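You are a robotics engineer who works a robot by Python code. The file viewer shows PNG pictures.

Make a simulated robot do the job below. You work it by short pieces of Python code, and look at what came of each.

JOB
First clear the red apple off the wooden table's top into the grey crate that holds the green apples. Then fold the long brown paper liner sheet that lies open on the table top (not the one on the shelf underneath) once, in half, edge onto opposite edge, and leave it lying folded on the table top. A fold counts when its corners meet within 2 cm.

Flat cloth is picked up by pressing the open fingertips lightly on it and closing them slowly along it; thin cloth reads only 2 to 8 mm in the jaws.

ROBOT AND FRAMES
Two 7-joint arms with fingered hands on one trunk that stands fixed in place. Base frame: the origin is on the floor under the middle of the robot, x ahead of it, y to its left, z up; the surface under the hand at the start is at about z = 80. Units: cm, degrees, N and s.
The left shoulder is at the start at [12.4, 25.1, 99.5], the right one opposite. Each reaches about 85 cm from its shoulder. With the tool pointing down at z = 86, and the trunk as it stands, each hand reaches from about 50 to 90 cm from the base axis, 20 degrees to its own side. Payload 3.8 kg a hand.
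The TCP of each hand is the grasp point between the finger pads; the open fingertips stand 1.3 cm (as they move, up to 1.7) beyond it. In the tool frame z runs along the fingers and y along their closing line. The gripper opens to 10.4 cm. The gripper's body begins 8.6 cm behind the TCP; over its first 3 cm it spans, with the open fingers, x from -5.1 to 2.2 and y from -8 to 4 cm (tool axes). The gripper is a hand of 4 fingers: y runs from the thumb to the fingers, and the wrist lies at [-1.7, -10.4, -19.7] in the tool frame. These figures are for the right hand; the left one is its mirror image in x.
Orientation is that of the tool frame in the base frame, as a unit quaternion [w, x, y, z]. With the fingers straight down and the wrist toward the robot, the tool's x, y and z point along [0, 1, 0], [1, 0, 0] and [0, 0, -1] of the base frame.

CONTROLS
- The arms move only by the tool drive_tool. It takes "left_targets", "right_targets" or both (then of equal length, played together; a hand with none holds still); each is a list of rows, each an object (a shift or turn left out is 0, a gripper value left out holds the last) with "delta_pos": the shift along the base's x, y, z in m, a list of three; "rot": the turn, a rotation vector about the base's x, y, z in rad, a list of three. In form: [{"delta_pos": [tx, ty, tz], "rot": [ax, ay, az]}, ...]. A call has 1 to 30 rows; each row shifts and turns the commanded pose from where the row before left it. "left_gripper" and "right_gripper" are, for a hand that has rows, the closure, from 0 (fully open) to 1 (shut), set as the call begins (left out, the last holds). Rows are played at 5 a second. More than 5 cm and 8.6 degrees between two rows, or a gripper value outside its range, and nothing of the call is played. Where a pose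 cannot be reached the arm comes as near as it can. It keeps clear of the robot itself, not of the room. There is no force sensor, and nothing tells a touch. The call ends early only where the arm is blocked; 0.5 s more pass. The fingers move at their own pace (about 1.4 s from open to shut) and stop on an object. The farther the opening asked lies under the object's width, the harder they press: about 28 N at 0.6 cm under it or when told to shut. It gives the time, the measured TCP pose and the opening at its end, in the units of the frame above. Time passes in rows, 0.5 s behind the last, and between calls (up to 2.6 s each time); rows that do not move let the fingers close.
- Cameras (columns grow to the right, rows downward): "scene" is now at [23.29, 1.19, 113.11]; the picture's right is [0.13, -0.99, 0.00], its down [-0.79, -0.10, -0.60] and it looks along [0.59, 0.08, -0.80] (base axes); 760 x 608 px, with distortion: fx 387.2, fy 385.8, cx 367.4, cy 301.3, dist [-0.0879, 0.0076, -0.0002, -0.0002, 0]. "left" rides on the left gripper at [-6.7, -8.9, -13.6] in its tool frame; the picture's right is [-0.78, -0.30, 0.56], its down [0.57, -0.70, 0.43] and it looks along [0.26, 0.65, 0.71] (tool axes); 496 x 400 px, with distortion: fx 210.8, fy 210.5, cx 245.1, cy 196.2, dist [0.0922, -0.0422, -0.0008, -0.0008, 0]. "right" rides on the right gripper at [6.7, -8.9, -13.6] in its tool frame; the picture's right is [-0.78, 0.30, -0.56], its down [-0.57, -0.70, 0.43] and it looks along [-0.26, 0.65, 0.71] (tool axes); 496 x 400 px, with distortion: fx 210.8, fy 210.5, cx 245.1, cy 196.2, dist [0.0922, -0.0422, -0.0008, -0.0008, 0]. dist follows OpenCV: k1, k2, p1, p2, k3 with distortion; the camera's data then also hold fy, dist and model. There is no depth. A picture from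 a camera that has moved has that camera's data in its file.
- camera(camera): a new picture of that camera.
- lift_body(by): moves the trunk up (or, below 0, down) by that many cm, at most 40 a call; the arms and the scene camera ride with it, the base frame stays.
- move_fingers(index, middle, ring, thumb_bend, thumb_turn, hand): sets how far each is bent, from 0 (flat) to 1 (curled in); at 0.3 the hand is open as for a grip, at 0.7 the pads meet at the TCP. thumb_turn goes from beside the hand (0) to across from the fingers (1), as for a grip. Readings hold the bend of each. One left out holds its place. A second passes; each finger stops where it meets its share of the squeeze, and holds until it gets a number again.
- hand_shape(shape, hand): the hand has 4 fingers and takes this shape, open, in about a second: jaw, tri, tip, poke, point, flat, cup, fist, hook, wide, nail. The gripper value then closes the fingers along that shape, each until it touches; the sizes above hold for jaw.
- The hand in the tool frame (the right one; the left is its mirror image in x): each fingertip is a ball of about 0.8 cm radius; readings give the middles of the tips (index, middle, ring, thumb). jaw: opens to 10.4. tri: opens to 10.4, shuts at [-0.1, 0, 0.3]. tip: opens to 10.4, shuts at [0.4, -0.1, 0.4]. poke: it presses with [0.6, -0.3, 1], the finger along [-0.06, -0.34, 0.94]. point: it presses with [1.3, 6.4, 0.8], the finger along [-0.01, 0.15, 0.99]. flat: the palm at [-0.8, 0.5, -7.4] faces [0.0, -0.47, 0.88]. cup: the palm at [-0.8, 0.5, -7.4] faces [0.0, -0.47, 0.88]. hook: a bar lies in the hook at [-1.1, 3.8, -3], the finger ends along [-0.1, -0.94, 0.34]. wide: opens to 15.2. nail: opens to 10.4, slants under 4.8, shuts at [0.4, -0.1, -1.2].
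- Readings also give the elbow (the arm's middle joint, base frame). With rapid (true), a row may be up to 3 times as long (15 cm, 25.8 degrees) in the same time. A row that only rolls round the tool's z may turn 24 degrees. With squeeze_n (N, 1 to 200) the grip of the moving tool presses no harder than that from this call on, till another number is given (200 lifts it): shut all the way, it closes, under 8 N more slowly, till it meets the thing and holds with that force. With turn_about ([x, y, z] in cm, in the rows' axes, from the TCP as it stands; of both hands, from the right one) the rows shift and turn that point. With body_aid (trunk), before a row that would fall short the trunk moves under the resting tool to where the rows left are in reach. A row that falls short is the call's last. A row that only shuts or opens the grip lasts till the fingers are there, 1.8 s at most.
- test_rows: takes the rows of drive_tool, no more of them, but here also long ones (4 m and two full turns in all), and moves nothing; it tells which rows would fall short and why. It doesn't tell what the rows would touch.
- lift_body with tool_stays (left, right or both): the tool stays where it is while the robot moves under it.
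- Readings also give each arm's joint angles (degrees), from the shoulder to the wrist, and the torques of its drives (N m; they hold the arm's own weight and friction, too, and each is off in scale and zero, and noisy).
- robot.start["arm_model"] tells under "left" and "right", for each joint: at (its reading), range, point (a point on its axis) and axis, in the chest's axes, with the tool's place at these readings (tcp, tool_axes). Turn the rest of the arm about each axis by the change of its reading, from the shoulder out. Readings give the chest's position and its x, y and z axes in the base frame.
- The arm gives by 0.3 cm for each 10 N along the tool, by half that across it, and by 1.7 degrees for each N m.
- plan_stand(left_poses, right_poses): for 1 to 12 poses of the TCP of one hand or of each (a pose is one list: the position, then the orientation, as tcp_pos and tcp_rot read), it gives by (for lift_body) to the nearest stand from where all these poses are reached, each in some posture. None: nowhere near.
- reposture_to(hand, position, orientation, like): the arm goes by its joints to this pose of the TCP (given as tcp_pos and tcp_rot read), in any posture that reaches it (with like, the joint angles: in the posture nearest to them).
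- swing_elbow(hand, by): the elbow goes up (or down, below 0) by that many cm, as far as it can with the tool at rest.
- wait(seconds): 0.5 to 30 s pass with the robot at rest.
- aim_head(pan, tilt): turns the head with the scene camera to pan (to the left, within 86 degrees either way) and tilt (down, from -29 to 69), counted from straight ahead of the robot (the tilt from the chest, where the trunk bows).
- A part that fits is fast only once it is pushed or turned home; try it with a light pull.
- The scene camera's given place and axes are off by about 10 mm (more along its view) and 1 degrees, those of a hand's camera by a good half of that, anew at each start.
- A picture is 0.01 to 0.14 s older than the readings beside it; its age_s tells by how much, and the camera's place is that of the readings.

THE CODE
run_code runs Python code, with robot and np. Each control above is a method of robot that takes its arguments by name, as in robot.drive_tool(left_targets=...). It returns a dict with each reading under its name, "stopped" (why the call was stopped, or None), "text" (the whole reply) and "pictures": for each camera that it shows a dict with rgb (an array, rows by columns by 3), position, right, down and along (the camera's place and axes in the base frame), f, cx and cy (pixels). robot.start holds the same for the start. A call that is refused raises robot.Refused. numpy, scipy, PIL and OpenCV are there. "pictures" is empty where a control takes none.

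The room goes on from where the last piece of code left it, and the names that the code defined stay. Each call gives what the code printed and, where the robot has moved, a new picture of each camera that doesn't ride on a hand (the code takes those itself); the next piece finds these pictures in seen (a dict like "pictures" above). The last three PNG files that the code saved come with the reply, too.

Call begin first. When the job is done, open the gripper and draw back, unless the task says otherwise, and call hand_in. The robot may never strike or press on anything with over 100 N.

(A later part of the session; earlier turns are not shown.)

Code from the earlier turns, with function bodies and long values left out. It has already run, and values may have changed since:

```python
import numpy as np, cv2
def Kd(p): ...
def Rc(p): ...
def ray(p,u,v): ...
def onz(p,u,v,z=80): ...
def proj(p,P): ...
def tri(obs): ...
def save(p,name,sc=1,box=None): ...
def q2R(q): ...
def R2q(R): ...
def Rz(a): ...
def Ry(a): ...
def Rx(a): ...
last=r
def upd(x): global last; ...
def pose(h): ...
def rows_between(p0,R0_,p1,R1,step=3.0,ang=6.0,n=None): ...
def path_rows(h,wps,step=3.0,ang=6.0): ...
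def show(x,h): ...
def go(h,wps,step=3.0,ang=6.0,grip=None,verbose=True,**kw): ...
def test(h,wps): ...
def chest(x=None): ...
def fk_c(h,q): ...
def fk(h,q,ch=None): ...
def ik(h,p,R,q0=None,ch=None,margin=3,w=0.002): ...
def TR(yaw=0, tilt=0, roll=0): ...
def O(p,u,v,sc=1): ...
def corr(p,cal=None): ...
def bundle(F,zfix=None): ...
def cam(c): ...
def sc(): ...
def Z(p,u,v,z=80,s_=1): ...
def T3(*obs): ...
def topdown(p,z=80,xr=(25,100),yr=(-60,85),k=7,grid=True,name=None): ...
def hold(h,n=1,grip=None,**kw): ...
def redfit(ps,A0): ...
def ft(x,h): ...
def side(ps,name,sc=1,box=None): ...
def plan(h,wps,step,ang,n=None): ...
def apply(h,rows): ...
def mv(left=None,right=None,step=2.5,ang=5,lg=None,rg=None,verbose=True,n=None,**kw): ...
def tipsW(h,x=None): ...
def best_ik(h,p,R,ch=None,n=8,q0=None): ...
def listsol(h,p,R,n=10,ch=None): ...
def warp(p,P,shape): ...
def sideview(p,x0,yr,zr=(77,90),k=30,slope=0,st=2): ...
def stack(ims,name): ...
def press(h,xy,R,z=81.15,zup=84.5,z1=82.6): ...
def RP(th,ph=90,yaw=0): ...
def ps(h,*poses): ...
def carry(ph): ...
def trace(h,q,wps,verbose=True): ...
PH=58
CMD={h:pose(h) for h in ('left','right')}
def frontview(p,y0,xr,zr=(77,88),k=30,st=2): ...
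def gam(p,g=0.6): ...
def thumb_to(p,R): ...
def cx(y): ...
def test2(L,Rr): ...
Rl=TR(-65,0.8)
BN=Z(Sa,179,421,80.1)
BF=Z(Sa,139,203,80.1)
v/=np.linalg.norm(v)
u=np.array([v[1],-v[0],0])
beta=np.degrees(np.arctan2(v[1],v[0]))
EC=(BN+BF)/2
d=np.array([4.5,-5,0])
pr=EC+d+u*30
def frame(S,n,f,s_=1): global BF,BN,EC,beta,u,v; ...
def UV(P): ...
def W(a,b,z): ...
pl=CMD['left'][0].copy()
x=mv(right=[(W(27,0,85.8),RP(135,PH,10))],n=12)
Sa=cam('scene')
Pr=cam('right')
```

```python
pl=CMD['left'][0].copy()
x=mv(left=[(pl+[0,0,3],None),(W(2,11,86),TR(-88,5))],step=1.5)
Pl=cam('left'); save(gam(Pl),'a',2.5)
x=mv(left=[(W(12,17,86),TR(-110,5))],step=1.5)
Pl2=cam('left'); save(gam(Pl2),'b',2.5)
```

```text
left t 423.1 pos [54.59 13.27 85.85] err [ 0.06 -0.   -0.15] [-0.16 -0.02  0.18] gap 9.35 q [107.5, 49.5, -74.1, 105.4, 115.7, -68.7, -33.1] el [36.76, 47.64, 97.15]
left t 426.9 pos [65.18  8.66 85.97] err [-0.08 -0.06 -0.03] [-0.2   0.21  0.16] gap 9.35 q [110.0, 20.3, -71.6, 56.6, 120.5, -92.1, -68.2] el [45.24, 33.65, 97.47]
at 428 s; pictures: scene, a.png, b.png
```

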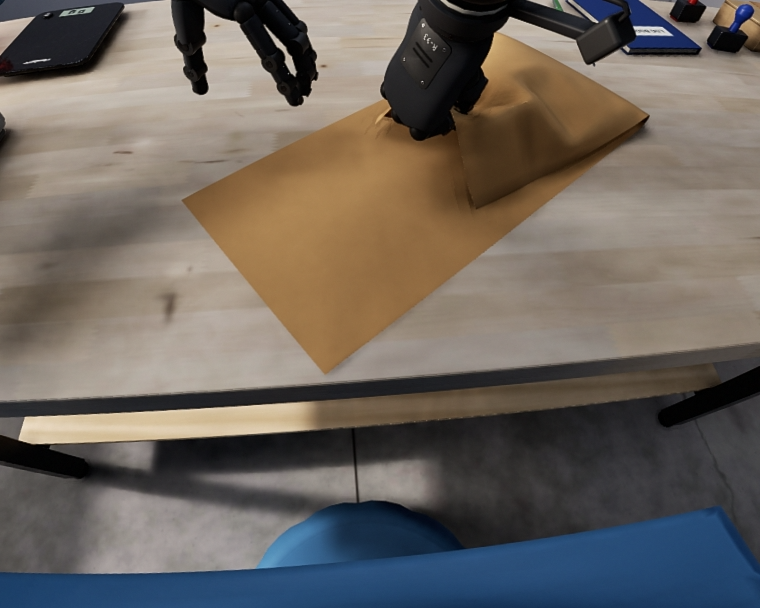

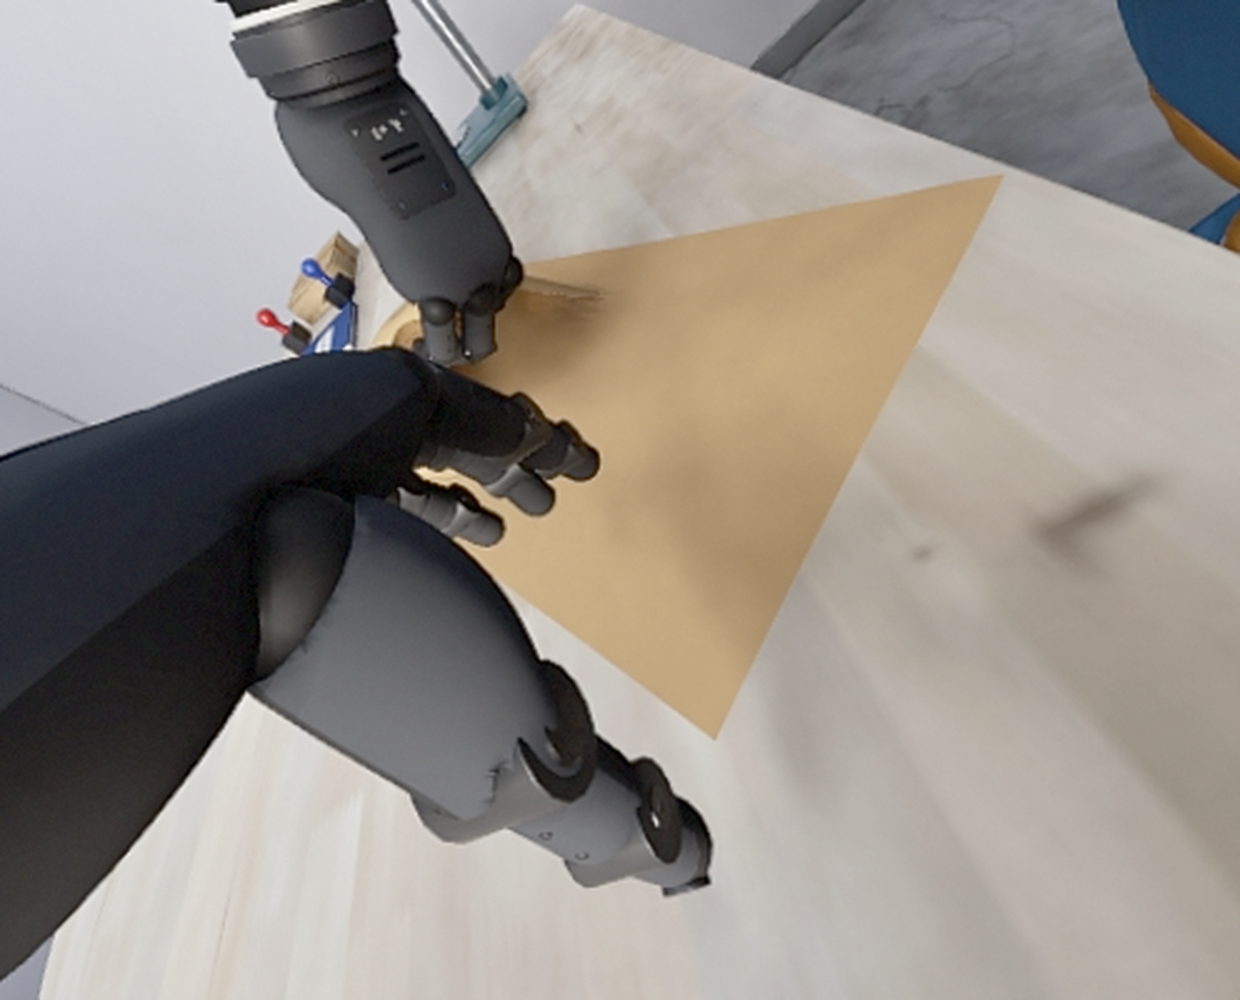

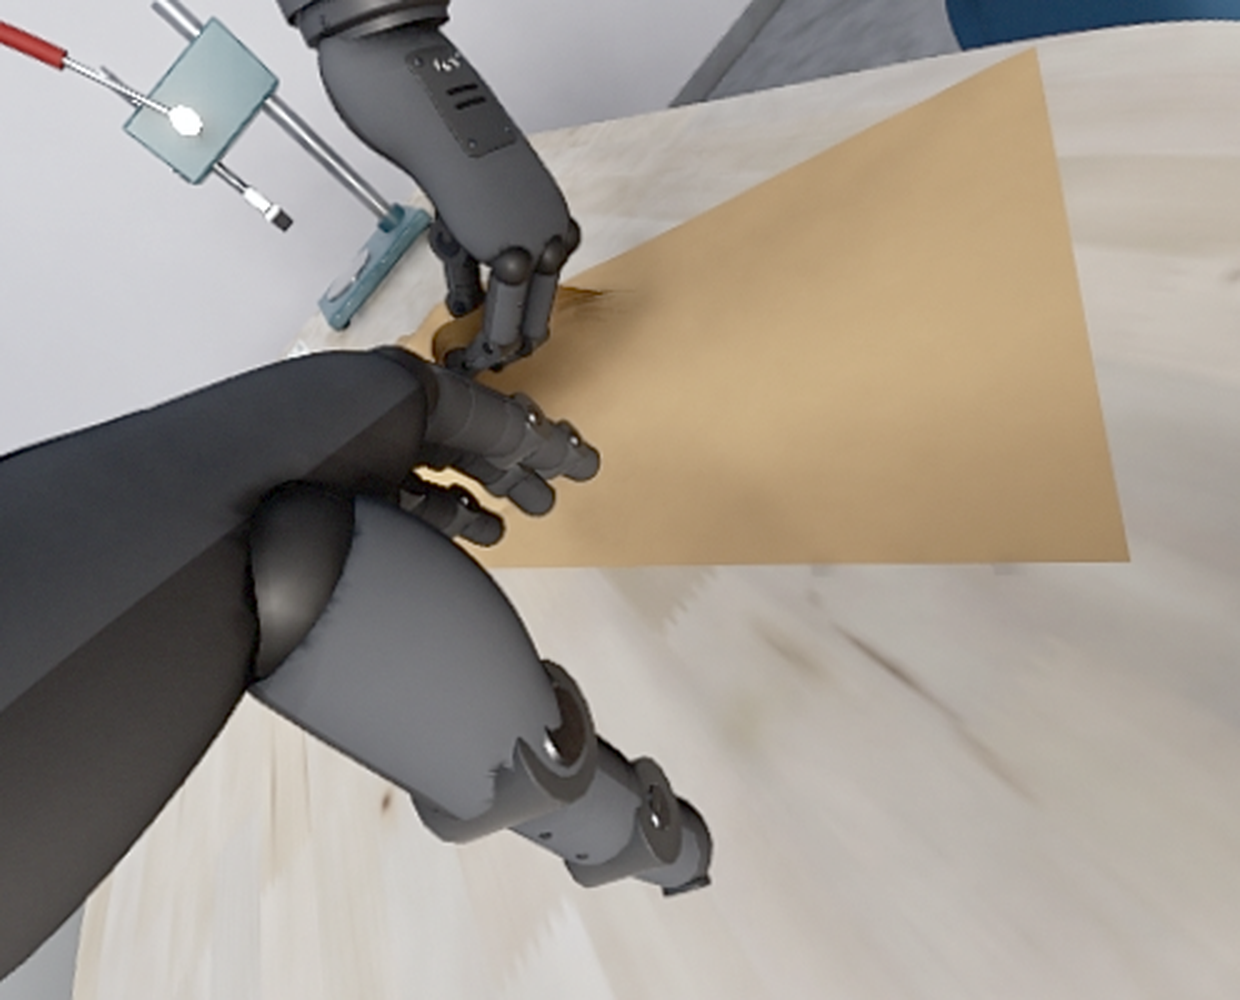

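```python
def handcam(h,p,R):
    ref=Pl2 if h=='left' else Pr
    sg=-1 if h=='left' else 1
    pos=np.array([6.7*sg,-8.9,-13.6]); 
    rt=np.array([-0.78,0.30*sg,-0.56*sg]); dn=np.array([-0.57*sg,-0.70,0.43]); al=np.array([-0.26*sg,0.65,0.71])
    q=dict(ref); q['position']=p+R@pos; q['right']=R@rt; q['down']=R@dn; q['along']=R@al; return q
tg=np.array([W(24,0,86),W(24,10,81),W(24,-10,81)])
for pos,R in ((W(10,18,86),TR(-50,25)),(W(12,20,85),TR(-55,35)),(W(14,22,86),TR(-60,30))):
    q=handcam('left',pos,R); print(pos,q['position'],proj(q,tg).round().tolist())
x=mv(left=[(W(12,20,86),TR(-55,30))],step=2,ang=6)
Pl=cam('left'); save(gam(Pl),'a',2.5)
```

```text
[64.89 10.93 86.  ] [50.88 17.2  94.56] [[375.0, 74.0], [314.0, 164.0], [488.0, 48.0]]
[67.69 10.49 85.  ] [53.54 19.01 91.04] [[389.0, 78.0], [330.0, 172.0], [502.0, 53.0]]
[70.48 10.05 86.  ] [57.43 19.27 93.33] [[399.0, 69.0], [340.0, 167.0], [500.0, 48.0]]
STOP stopped in row 8 (left hand): the arm was blocked; the commanded pose is now the measured one
left t 432.4 pos [66.65  9.51 86.61] err [0. 0. 0.] [0. 0. 0.] gap 9.35 q [105.9, 38.2, -72.9, 82.0, 119.0, -60.3, -45.4] el [41.25, 42.59, 95.46]
at 433 s; pictures: scene, a.png
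```

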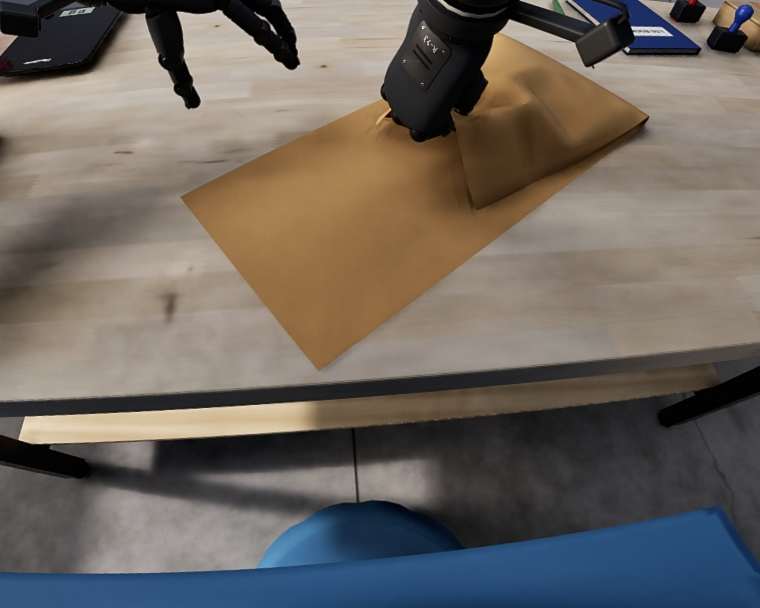

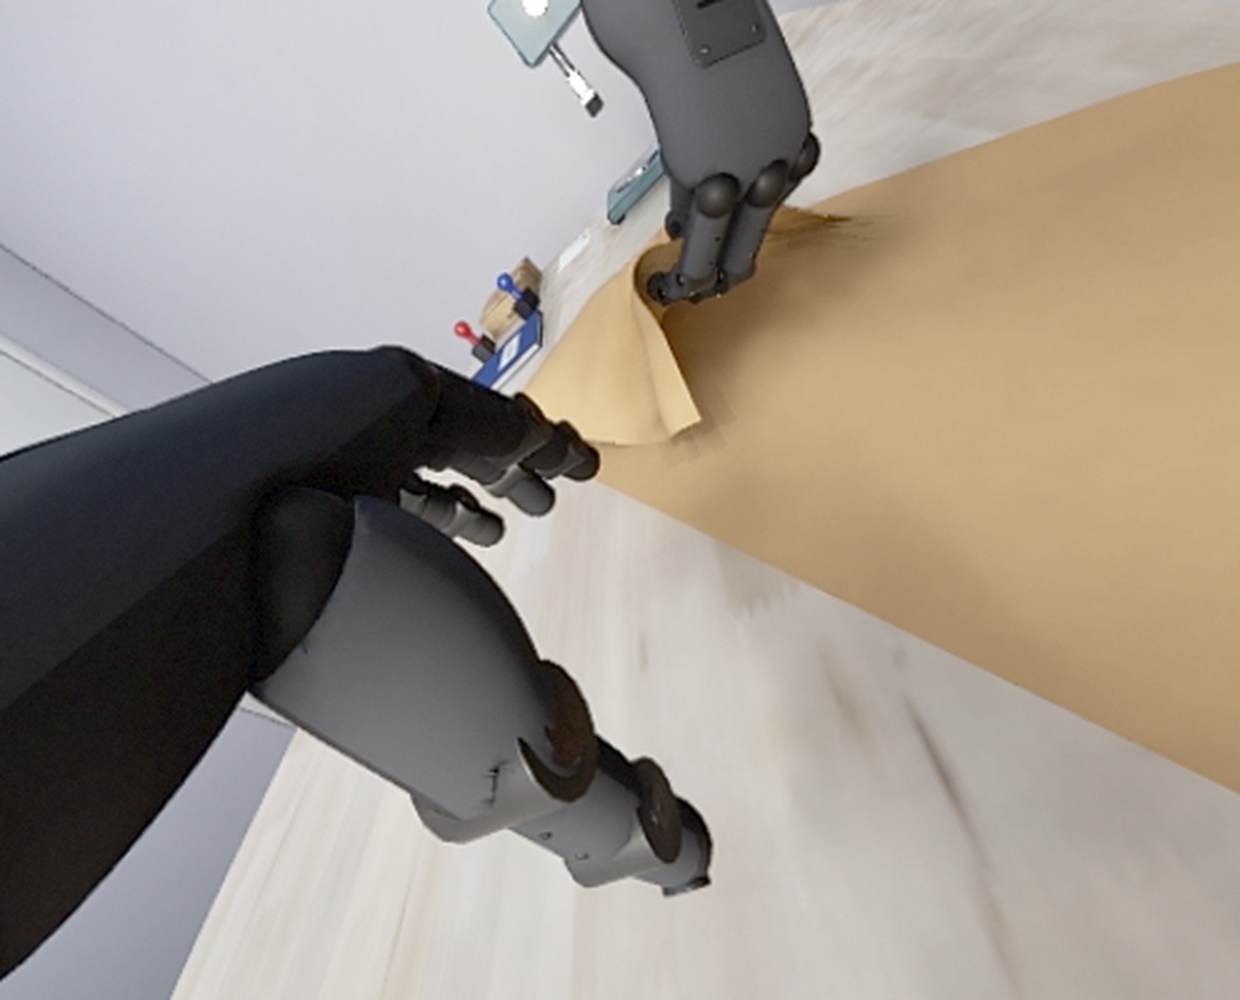

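```python
print(x['text'][:900])
x=upd(robot.swing_elbow(hand='left',by=10)); show(x,'left')
CMD['left']=pose('left')
upd(robot.aim_head(pan=48,tilt=38)); Sk=cam('scene')
topdown(Sk,89,(30,80),(35,78),14,name='a')
```

```text
t: 432.4
left_tcp_pos: [66.65, 9.51, 86.61]
left_tcp_rot: [0.152, 0.985, 0.07, 0.043]
left_finger_gap: 9.35
left_shape: jaw
left_bend: [0.31, 0.3, 0.3, 0.36, 0.98]
left_fingertips: [[-1.21, 5.9, 0.26], [1.13, 6.03, 0.38], [3.53, 6.02, 0.07], [-0.02, -5.99, 0.07]]
left_joint angles: [105.9, 38.2, -72.9, 82.0, 119.0, -60.3, -45.4]
left_joint torques: [15.39, 0.83, 7.8, 0.13, 0.65, 0.81, 0.04]
left_elbow: [41.25, 42.59, 95.46]
right_tcp_pos: [60.02, -13.42, 85.48]
right_tcp_rot: [0.286, -0.18, 0.876, -0.345]
right_finger_gap: 0.03
right_shape: jaw
right_bend: [0.7, 0.71, 0.72, 0.7, 1.0]
right_fingertips: [[0.7, 0.16, 0.32], [-1.0, 0.28, 0.53], [-2.87, 0.1, 0.05], [-0.19, -0.97, 0.36]]
right_joint angles: [134.7, 29.3, -102.1, 111.2, 85.9, -77.7, -38.7]
right_joint torques: [12.47, -0.11, 4.51, -1.95, -0.57, 0.19, 0.11]
right_elbow: [40.76, -38.31, 108.05]
left joints allow a turn about the 
left t 437.0 stopped None pos [66.5, 9.54, 86.48] rot [0.152, 0.985, 0.071, 0.042] gap 9.35 q [130.9, 36.8, -114.2, 81.7, 155.5, -45.1, -65.9] elbow [39.79, 42.17, 105.17]
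at 440 s; pictures: scene, a.png
```

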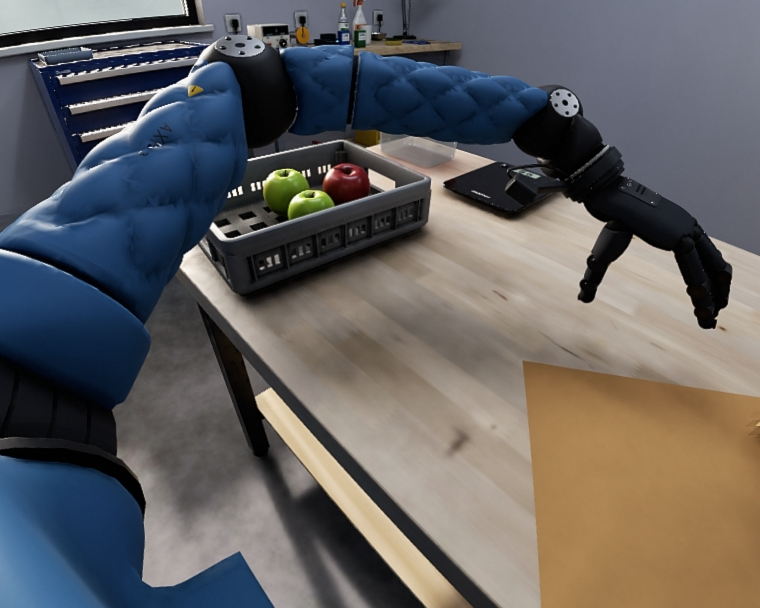

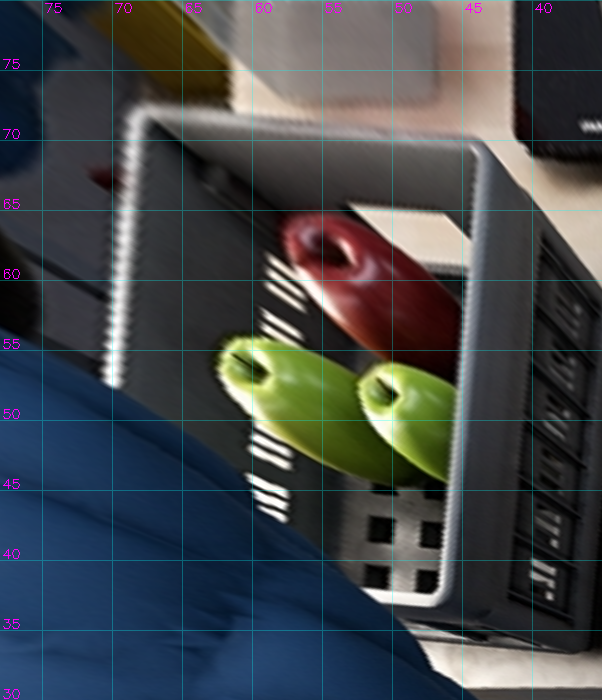

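```python
x=upd(robot.lift_body(by=8,tool_stays='both')); show(x,'left'); show(x,'right'); print(x['chest position'])
x=upd(robot.aim_head(pan=-3,tilt=55))
CMD={h:pose(h) for h in ('left','right')}
Sa=cam('scene'); topdown(Sa,80.1,(25,90),(-50,35),11,name='a')
```

```text
left t 443.8 stopped None pos [66.52, 9.46, 86.54] rot [0.152, 0.985, 0.07, 0.042] gap 9.35 q [115.4, 32.2, -114.1, 71.8, 158.5, -44.5, -76.2] elbow [39.08, 40.13, 108.56]
right t 443.8 stopped None pos [59.94, -13.27, 85.35] rot [0.285, -0.18, 0.875, -0.346] gap 0.03 q [122.0, 26.6, -109.6, 106.2, 77.2, -69.2, -38.1] elbow [39.23, -37.24, 112.17]
[9.19, 0.02, 104.02]
at 447 s; pictures: scene, a.png
```

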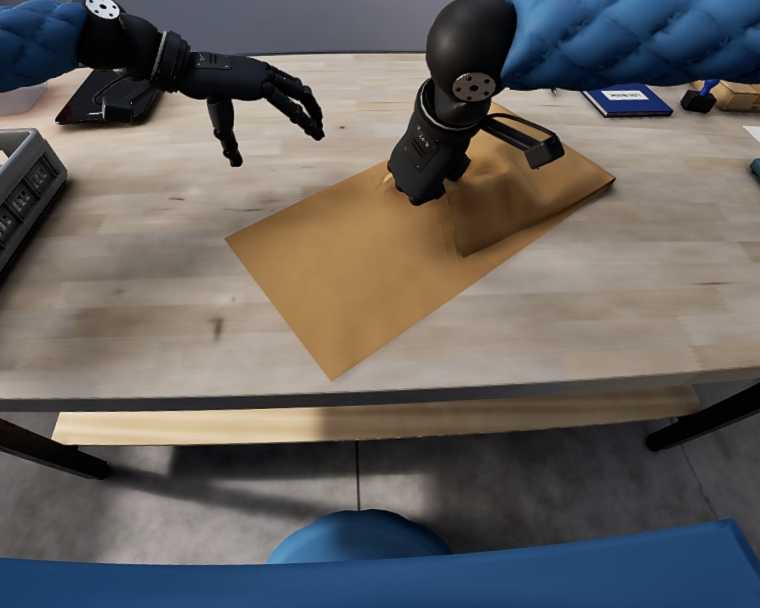

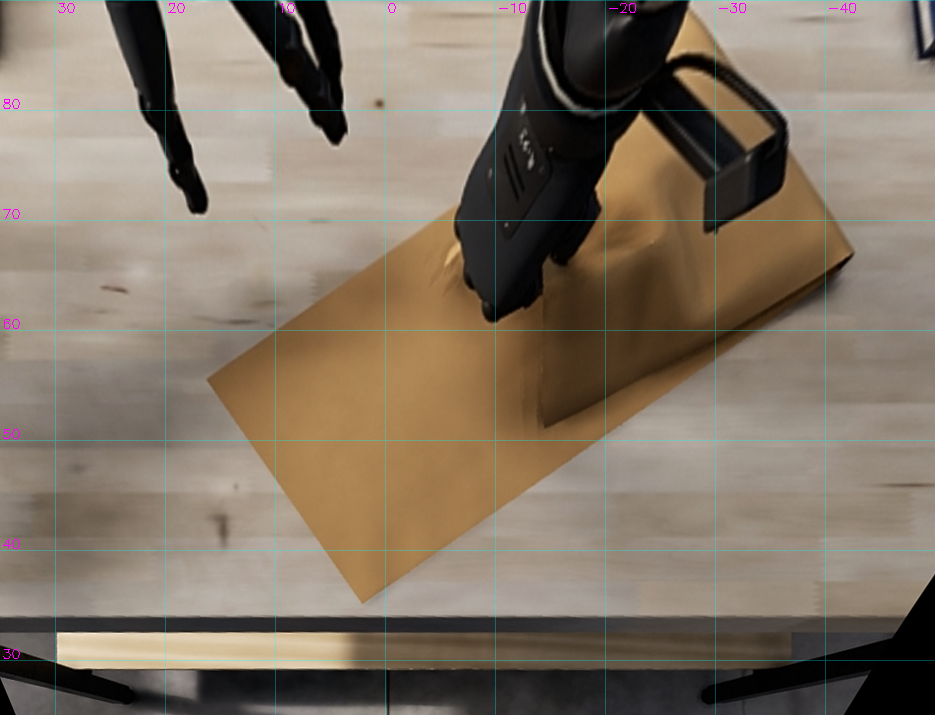

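```python
frame(Sa,(333,381),(225,239))
x=mv(left=[([56,16,91],TR(-88,12))],step=2,ang=5)
x=upd(robot.move_fingers(hand='left',thumb_turn=0.0,thumb_bend=0.3,index=0.4,middle=0.4,ring=0.4)); x=upd(robot.wait(seconds=1.5)); ft(x,'left')
print(tipsW('left'))
```

```text
BN [35.18  1.91 80.1 ] BF [55.37 16.06 80.1 ] width 24.66 beta 35.0 EC [45.27  8.98 80.1 ]
left t 450.5 pos [55.99 15.93 91.02] err [-0.01 -0.07  0.02] [ 0.06 -0.35  0.11] gap 9.35 q [117.9, 50.7, -103.3, 94.4, 139.3, -55.7, -59.4] el [32.8, 48.32, 109.05]
   tips [[-1.1, 4.55, 0.4], [1.17, 4.69, 0.4], [3.46, 4.64, 0.0], [-8.31, -5.2, -3.19]] bend [0.4, 0.4, 0.4, 0.35, 0.38] gap 11.25
[[55.07 11.33 91.55]
 [57.35 11.28 91.6 ]
 [59.63 11.49 91.99]
 [47.48 21.34 92.98]]
at 454 s; pictures: scene
```

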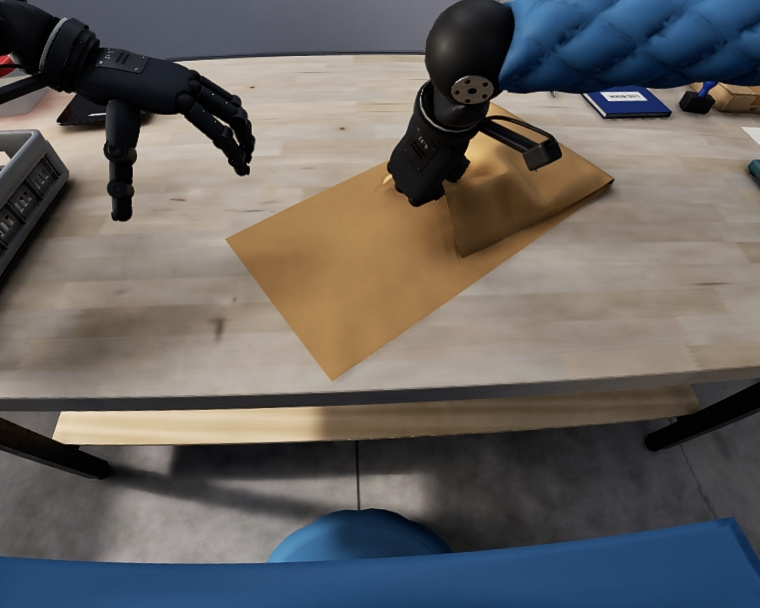

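```python
x=upd(robot.wait(seconds=1)); ft(x,'left')
def tip_to(h,i,p,R): return np.array(p,float)-R@np.array(last[h+'_fingertips'][i])
Rl=TR(-85,8)
pin=tip_to('left',0,W(1.5,0,80.85),Rl)
Rr=CMD['right'][1]
test2([(pin+[0,0,3],Rl),(pin,Rl),(pin,Rl),(pin,Rl),(pin,Rl)],[(None,None),(None,None),(W(20,0,85),Rr),(W(15,0,84.5),Rr),(W(12,0,84.5),Rr)])
x=mv(left=[(pin+[0,0,4],Rl),(pin+[0,0,0.8],Rl)],step=2); print(x['left_joint torques'],UV(tipsW('left')))
x=mv(left=[(pin+[0,0,-0.15],Rl)],step=0.3); print(x['left_joint torques'],UV(tipsW('left')))
```

```text
tips [[-1.1, 4.55, 0.4], [1.17, 4.69, 0.4], [3.46, 4.64, 0.0], [-10.18, -3.98, -5.86]] bend [0.4, 0.4, 0.4, 0.36, 0.15] gap 12.56
['every row is in reach', 'left fingertips at the last pose, as now bent (base frame): [[46.2, 7.7, 80.8], [48.4, 7.8, 80.8], [50.7, 8.1, 81.2], [36.3, 16.3, 85.9]]', 'right fingertips at the last pose, as now bent (base frame): [[51.8, -1.2, 84.0], [53.3, -0.3, 84.5], [54.4, 0.8, 85.6], [52.7, -1.6, 85.1]]']
left t 456.7 pos [46.79 12.36 81.43] err [-0.04 -0.04  0.02] [-0.25 -0.26 -0.39] gap 13.45 q [119.7, 54.1, -117.7, 119.3, 120.6, -33.2, -41.7] el [31.21, 49.47, 108.37]
[10.93, -1.13, 7.08, 0.08, 0.53, 0.62, 0.01] [[  1.48  -0.08  81.68]
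 [  2.75   1.81  81.71]
 [  3.82   3.84  82.11]
 [-10.97  -4.13  88.89]]
left t 457.8 pos [46.85 12.46 80.56] err [0.02 0.06 0.1 ] [-0.36 -0.27 -0.39] gap 13.61 q [118.4, 53.9, -117.9, 119.1, 119.9, -32.4, -42.1] el [31.21, 49.57, 108.01]
[10.33, -1.01, 6.57, -0.55, 0.37, 0.49, 0.08] [[  1.43   0.03  80.82]
 [  2.7    1.92  80.85]
 [  3.77   3.94  81.25]
 [-11.04  -3.94  88.12]]
at 458 s; pictures: scene
```

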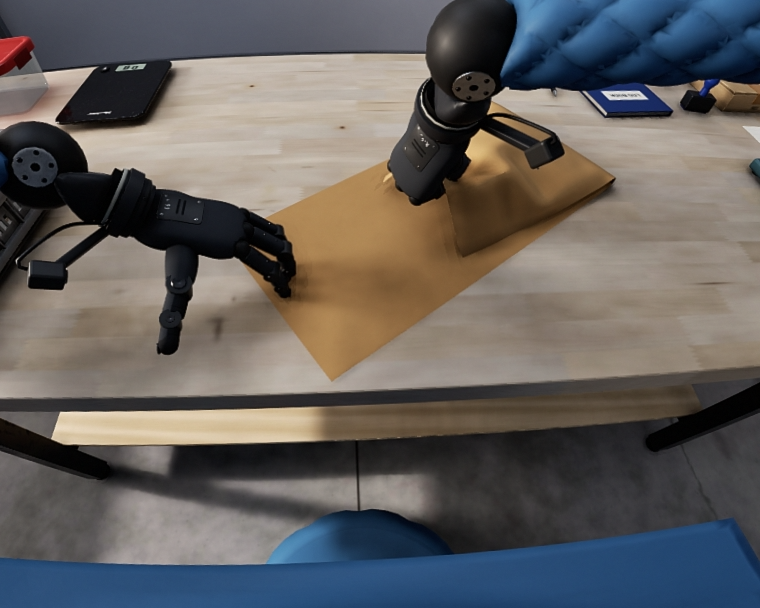

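```python
x=mv(left=[(pin+[0,0,-0.27],Rl)],step=0.3,verbose=False)
print(UV(pose('right')[0]))
x=mv(right=[(W(20.5,0,85.3),Rr)],step=0.5); ft(x,'right')
Sa=cam('scene'); Pr=cam('right'); topdown(Sa,80.1,(25,90),(-50,35),11,name='a'); save(gam(Pr),'b',2); save(gam(cam('left')),'c',2)
```

```text
[[26.78 -0.71 85.34]]
right t 461.9 pos [57.   -7.89 85.58] err [-0.04 -0.09  0.28] [-0.07 -0.06 -0.13] gap 0.03 q [120.9, 18.5, -108.0, 106.4, 76.6, -71.8, -29.7] el [40.64, -32.45, 113.03]
   tips [[0.7, 0.16, 0.32], [-1.0, 0.28, 0.53], [-2.87, 0.1, 0.05], [-0.19, -0.97, 0.36]] bend [0.7, 0.71, 0.71, 0.7, 1.0] gap 0.03
at 462 s; pictures: scene, a.png, b.png, c.png
```

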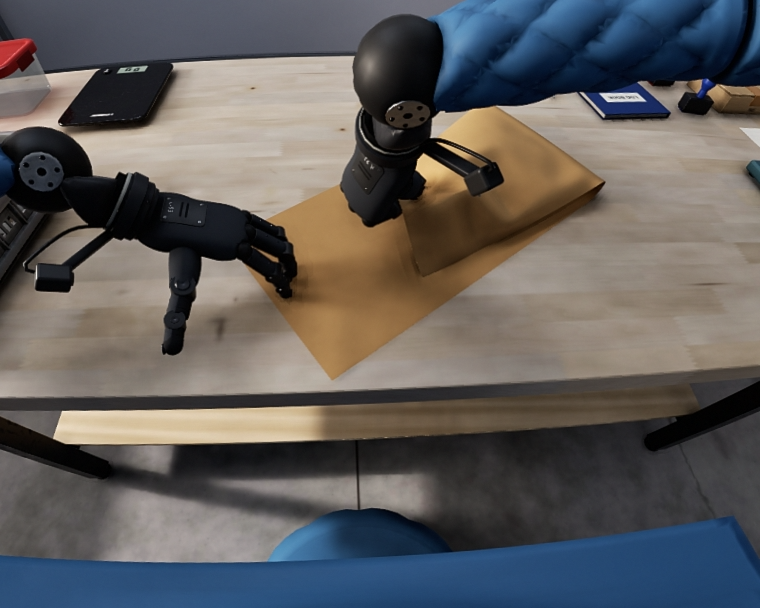

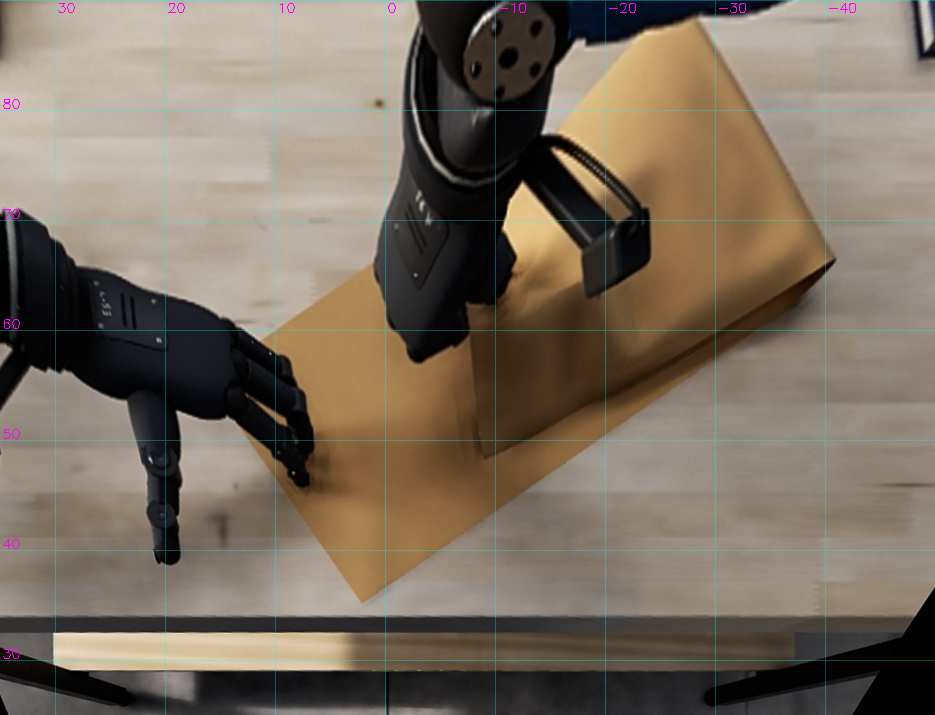

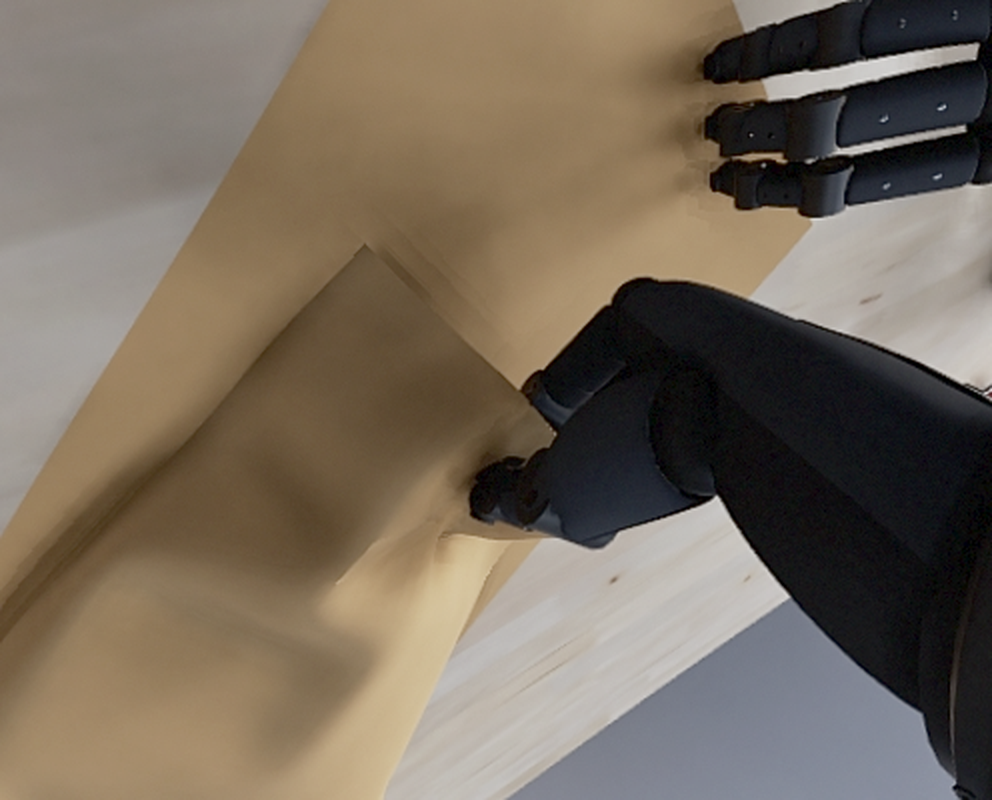

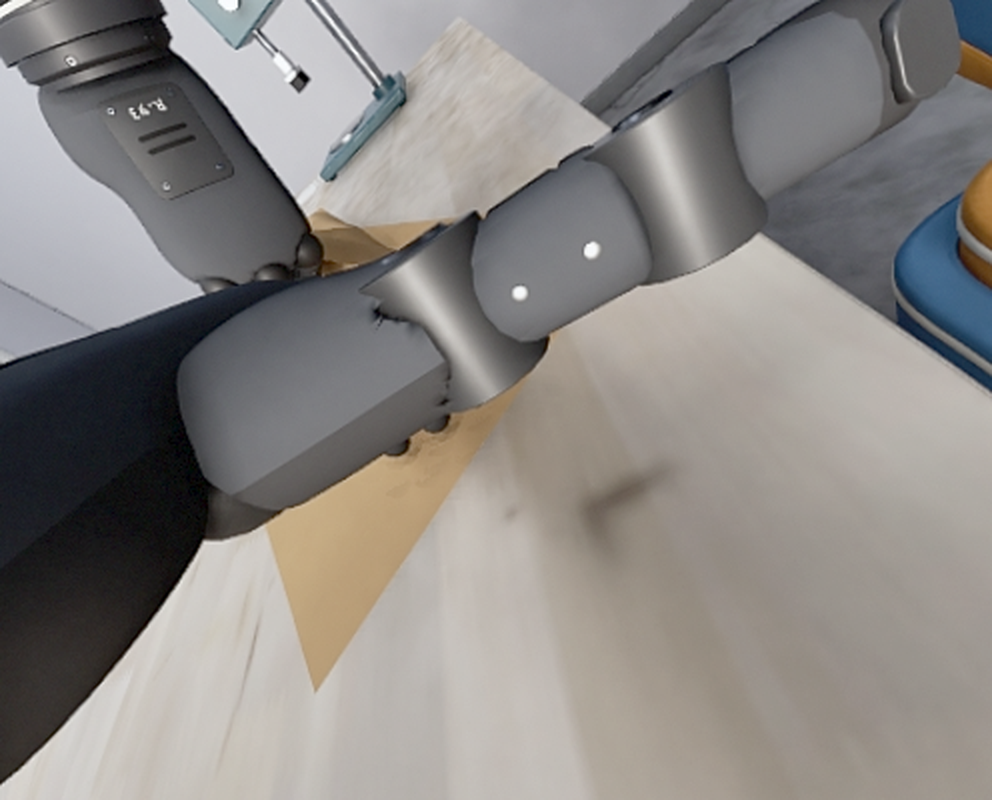

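```python
def planeview(p,v0,ur=(-5,60),zr=(77,92),k=18,st=5):
    us=ur[0]+np.arange(int((ur[1]-ur[0])*k))/k; zs=zr[1]-np.arange(int((zr[1]-zr[0])*k))/k
    Zz,U=np.meshgrid(zs,us,indexing='ij'); P=EC+U.ravel()[:,None]*u+v0*v; P[:,2]=Zz.ravel()
    im=warp(p,P,U.shape); ov=im.copy()
    for zv in range(int(np.ceil(zr[0]/2))*2,int(zr[1])+1,2):
        i=int(round((zr[1]-zv)*k)); cv2.line(ov,(0,i),(im.shape[1],i),(0,255,255),1)
        for o in (im,ov): cv2.putText(o,str(zv),(2,i-2),0,0.45,(255,0,255),1)
    for xv in range(int(np.ceil(ur[0]/st))*st,int(ur[1])+1,st):
        j=int(round((xv-ur[0])*k)); cv2.line(ov,(j,0),(j,im.shape[0]),(0,255,255),1)
        for o in (im,ov): cv2.putText(o,str(xv),(j+2,12),0,0.45,(255,0,255),1)
    return cv2.addWeighted(im,0.75,ov,0.25,0)
def uvview(p,z=80.1,ur=(-8,60),vr=(-20,20),k=16,st=5,grid=True):
    us=ur[0]+np.arange(int((ur[1]-ur[0])*k))/k; vs=vr[1]-np.arange(int((vr[1]-vr[0])*k))/k
    V,U=np.meshgrid(vs,us,indexing='ij'); P=EC+U.ravel()[:,None]*u+V.ravel()[:,None]*v; P[:,2]=z
    im=warp(p,P,U.shape); ov=im.copy()
    if grid:
        for zv in range(int(np.ceil(vr[0]/st))*st,int(vr[1])+1,st):
            i=int(round((vr[1]-zv)*k)); cv2.line(ov,(0,i),(im.shape[1],i),(0,255,255),1)
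            for o in (im,ov): cv2.putText(o,str(zv),(2,i-2),0,0.45,(255,0,255),1)
        for xv in range(int(np.ceil(ur[0]/st))*st,int(ur[1])+1,st):
            j=int(round((xv-ur[0])*k)); cv2.line(ov,(j,0),(j,im.shape[0]),(0,255,255),1)
            for o in (im,ov): cv2.putText(o,str(xv),(j+2,12),0,0.45,(255,0,255),1)
    return cv2.addWeighted(im,0.8,ov,0.2,0)
upd(robot.aim_head(pan=-30,tilt=42)); Sb=cam('scene')
stack([planeview(gam(Sb),-12.4),uvview(gam(Sb),k=18,ur=(-5,60))],'a'); save(gam(Sb),'b',4,(230,150,530,370))
```

```text
at 464 s; pictures: scene, a.png, b.png
```

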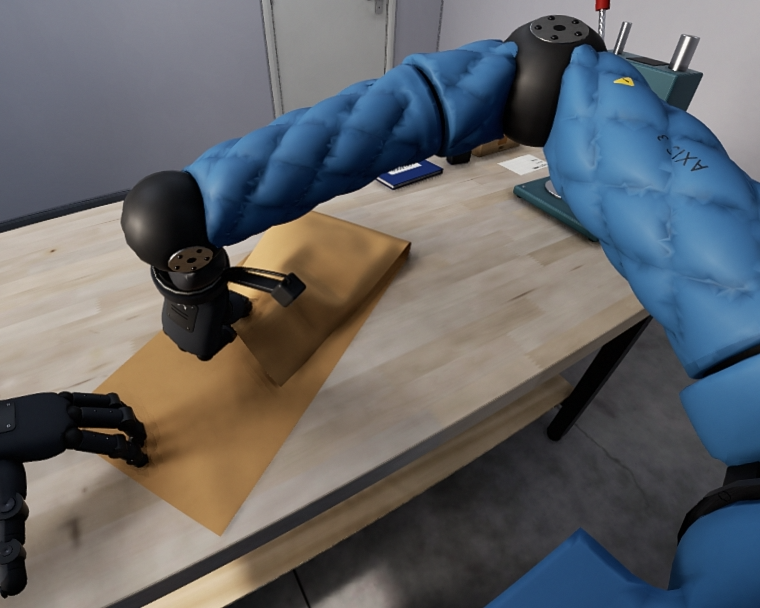

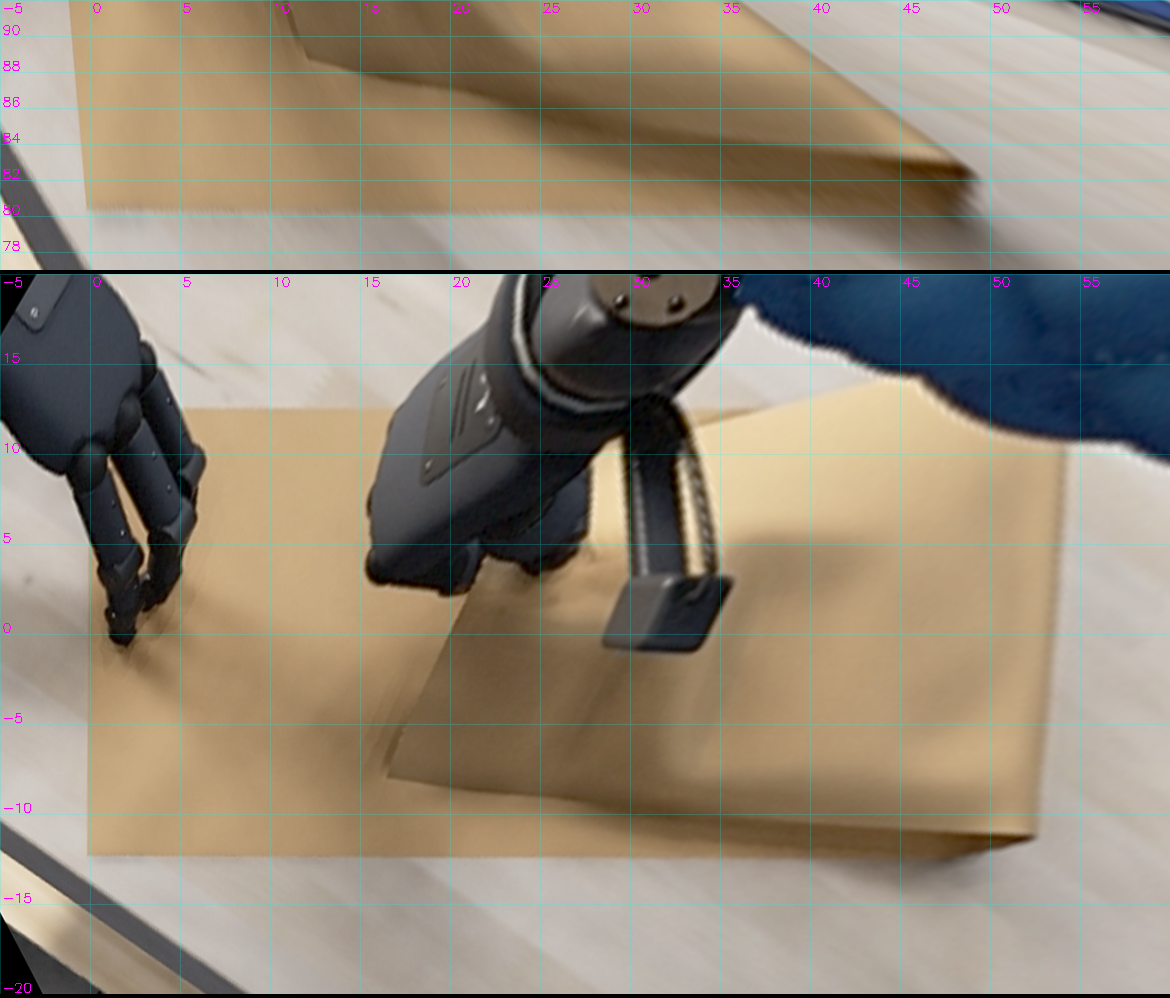

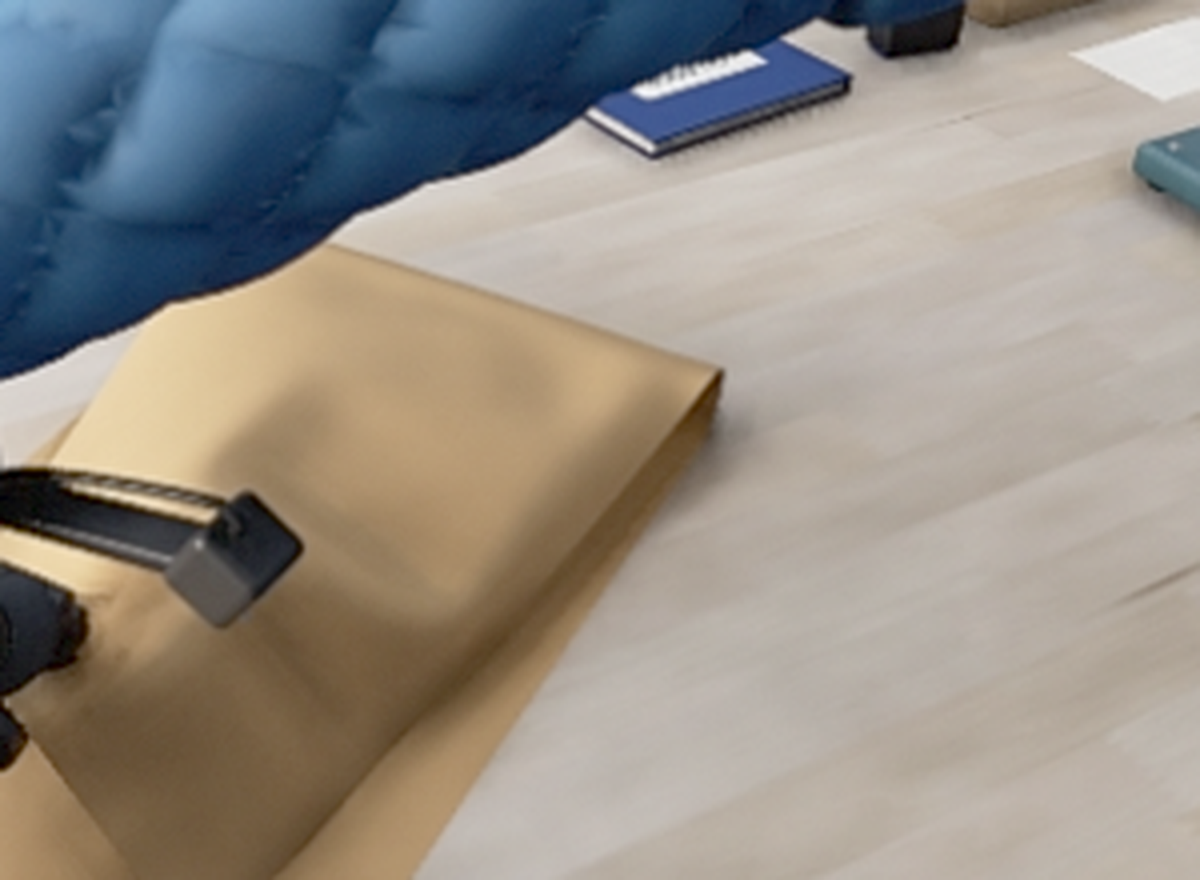

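```python
upd(robot.aim_head(pan=-8,tilt=52))
x=mv(right=[(W(13.3,-0.3,84.6),Rr)],step=0.5); ft(x,'right'); print(UV(tipsW('left')),x['left_joint torques'])
Sa=cam('scene'); Pr=cam('right'); stack([planeview(gam(Sa),-12.4),uvview(gam(Sa),k=18,ur=(-5,60))],'a'); save(gam(Pr),'b',2)
```

```text
right t 468.1 pos [52.69 -2.07 84.65] err [0.03 0.01 0.05] [-0.1  -0.02 -0.03] gap 0.03 q [119.7, 9.3, -105.9, 107.4, 75.8, -75.4, -19.8] el [41.49, -27.46, 112.88]
   tips [[0.7, 0.16, 0.32], [-1.0, 0.28, 0.53], [-2.87, 0.1, 0.05], [-0.19, -0.97, 0.36]] bend [0.7, 0.71, 0.71, 0.7, 1.0] gap 0.03
[[  1.48   0.04  80.8 ]
 [  2.76   1.85  80.97]
 [  3.78   3.98  81.24]
 [-10.99  -4.04  88.04]] [10.16, -1.43, 6.11, -1.15, 0.22, 0.37, 0.03]
at 468 s; pictures: scene, a.png, b.png
```

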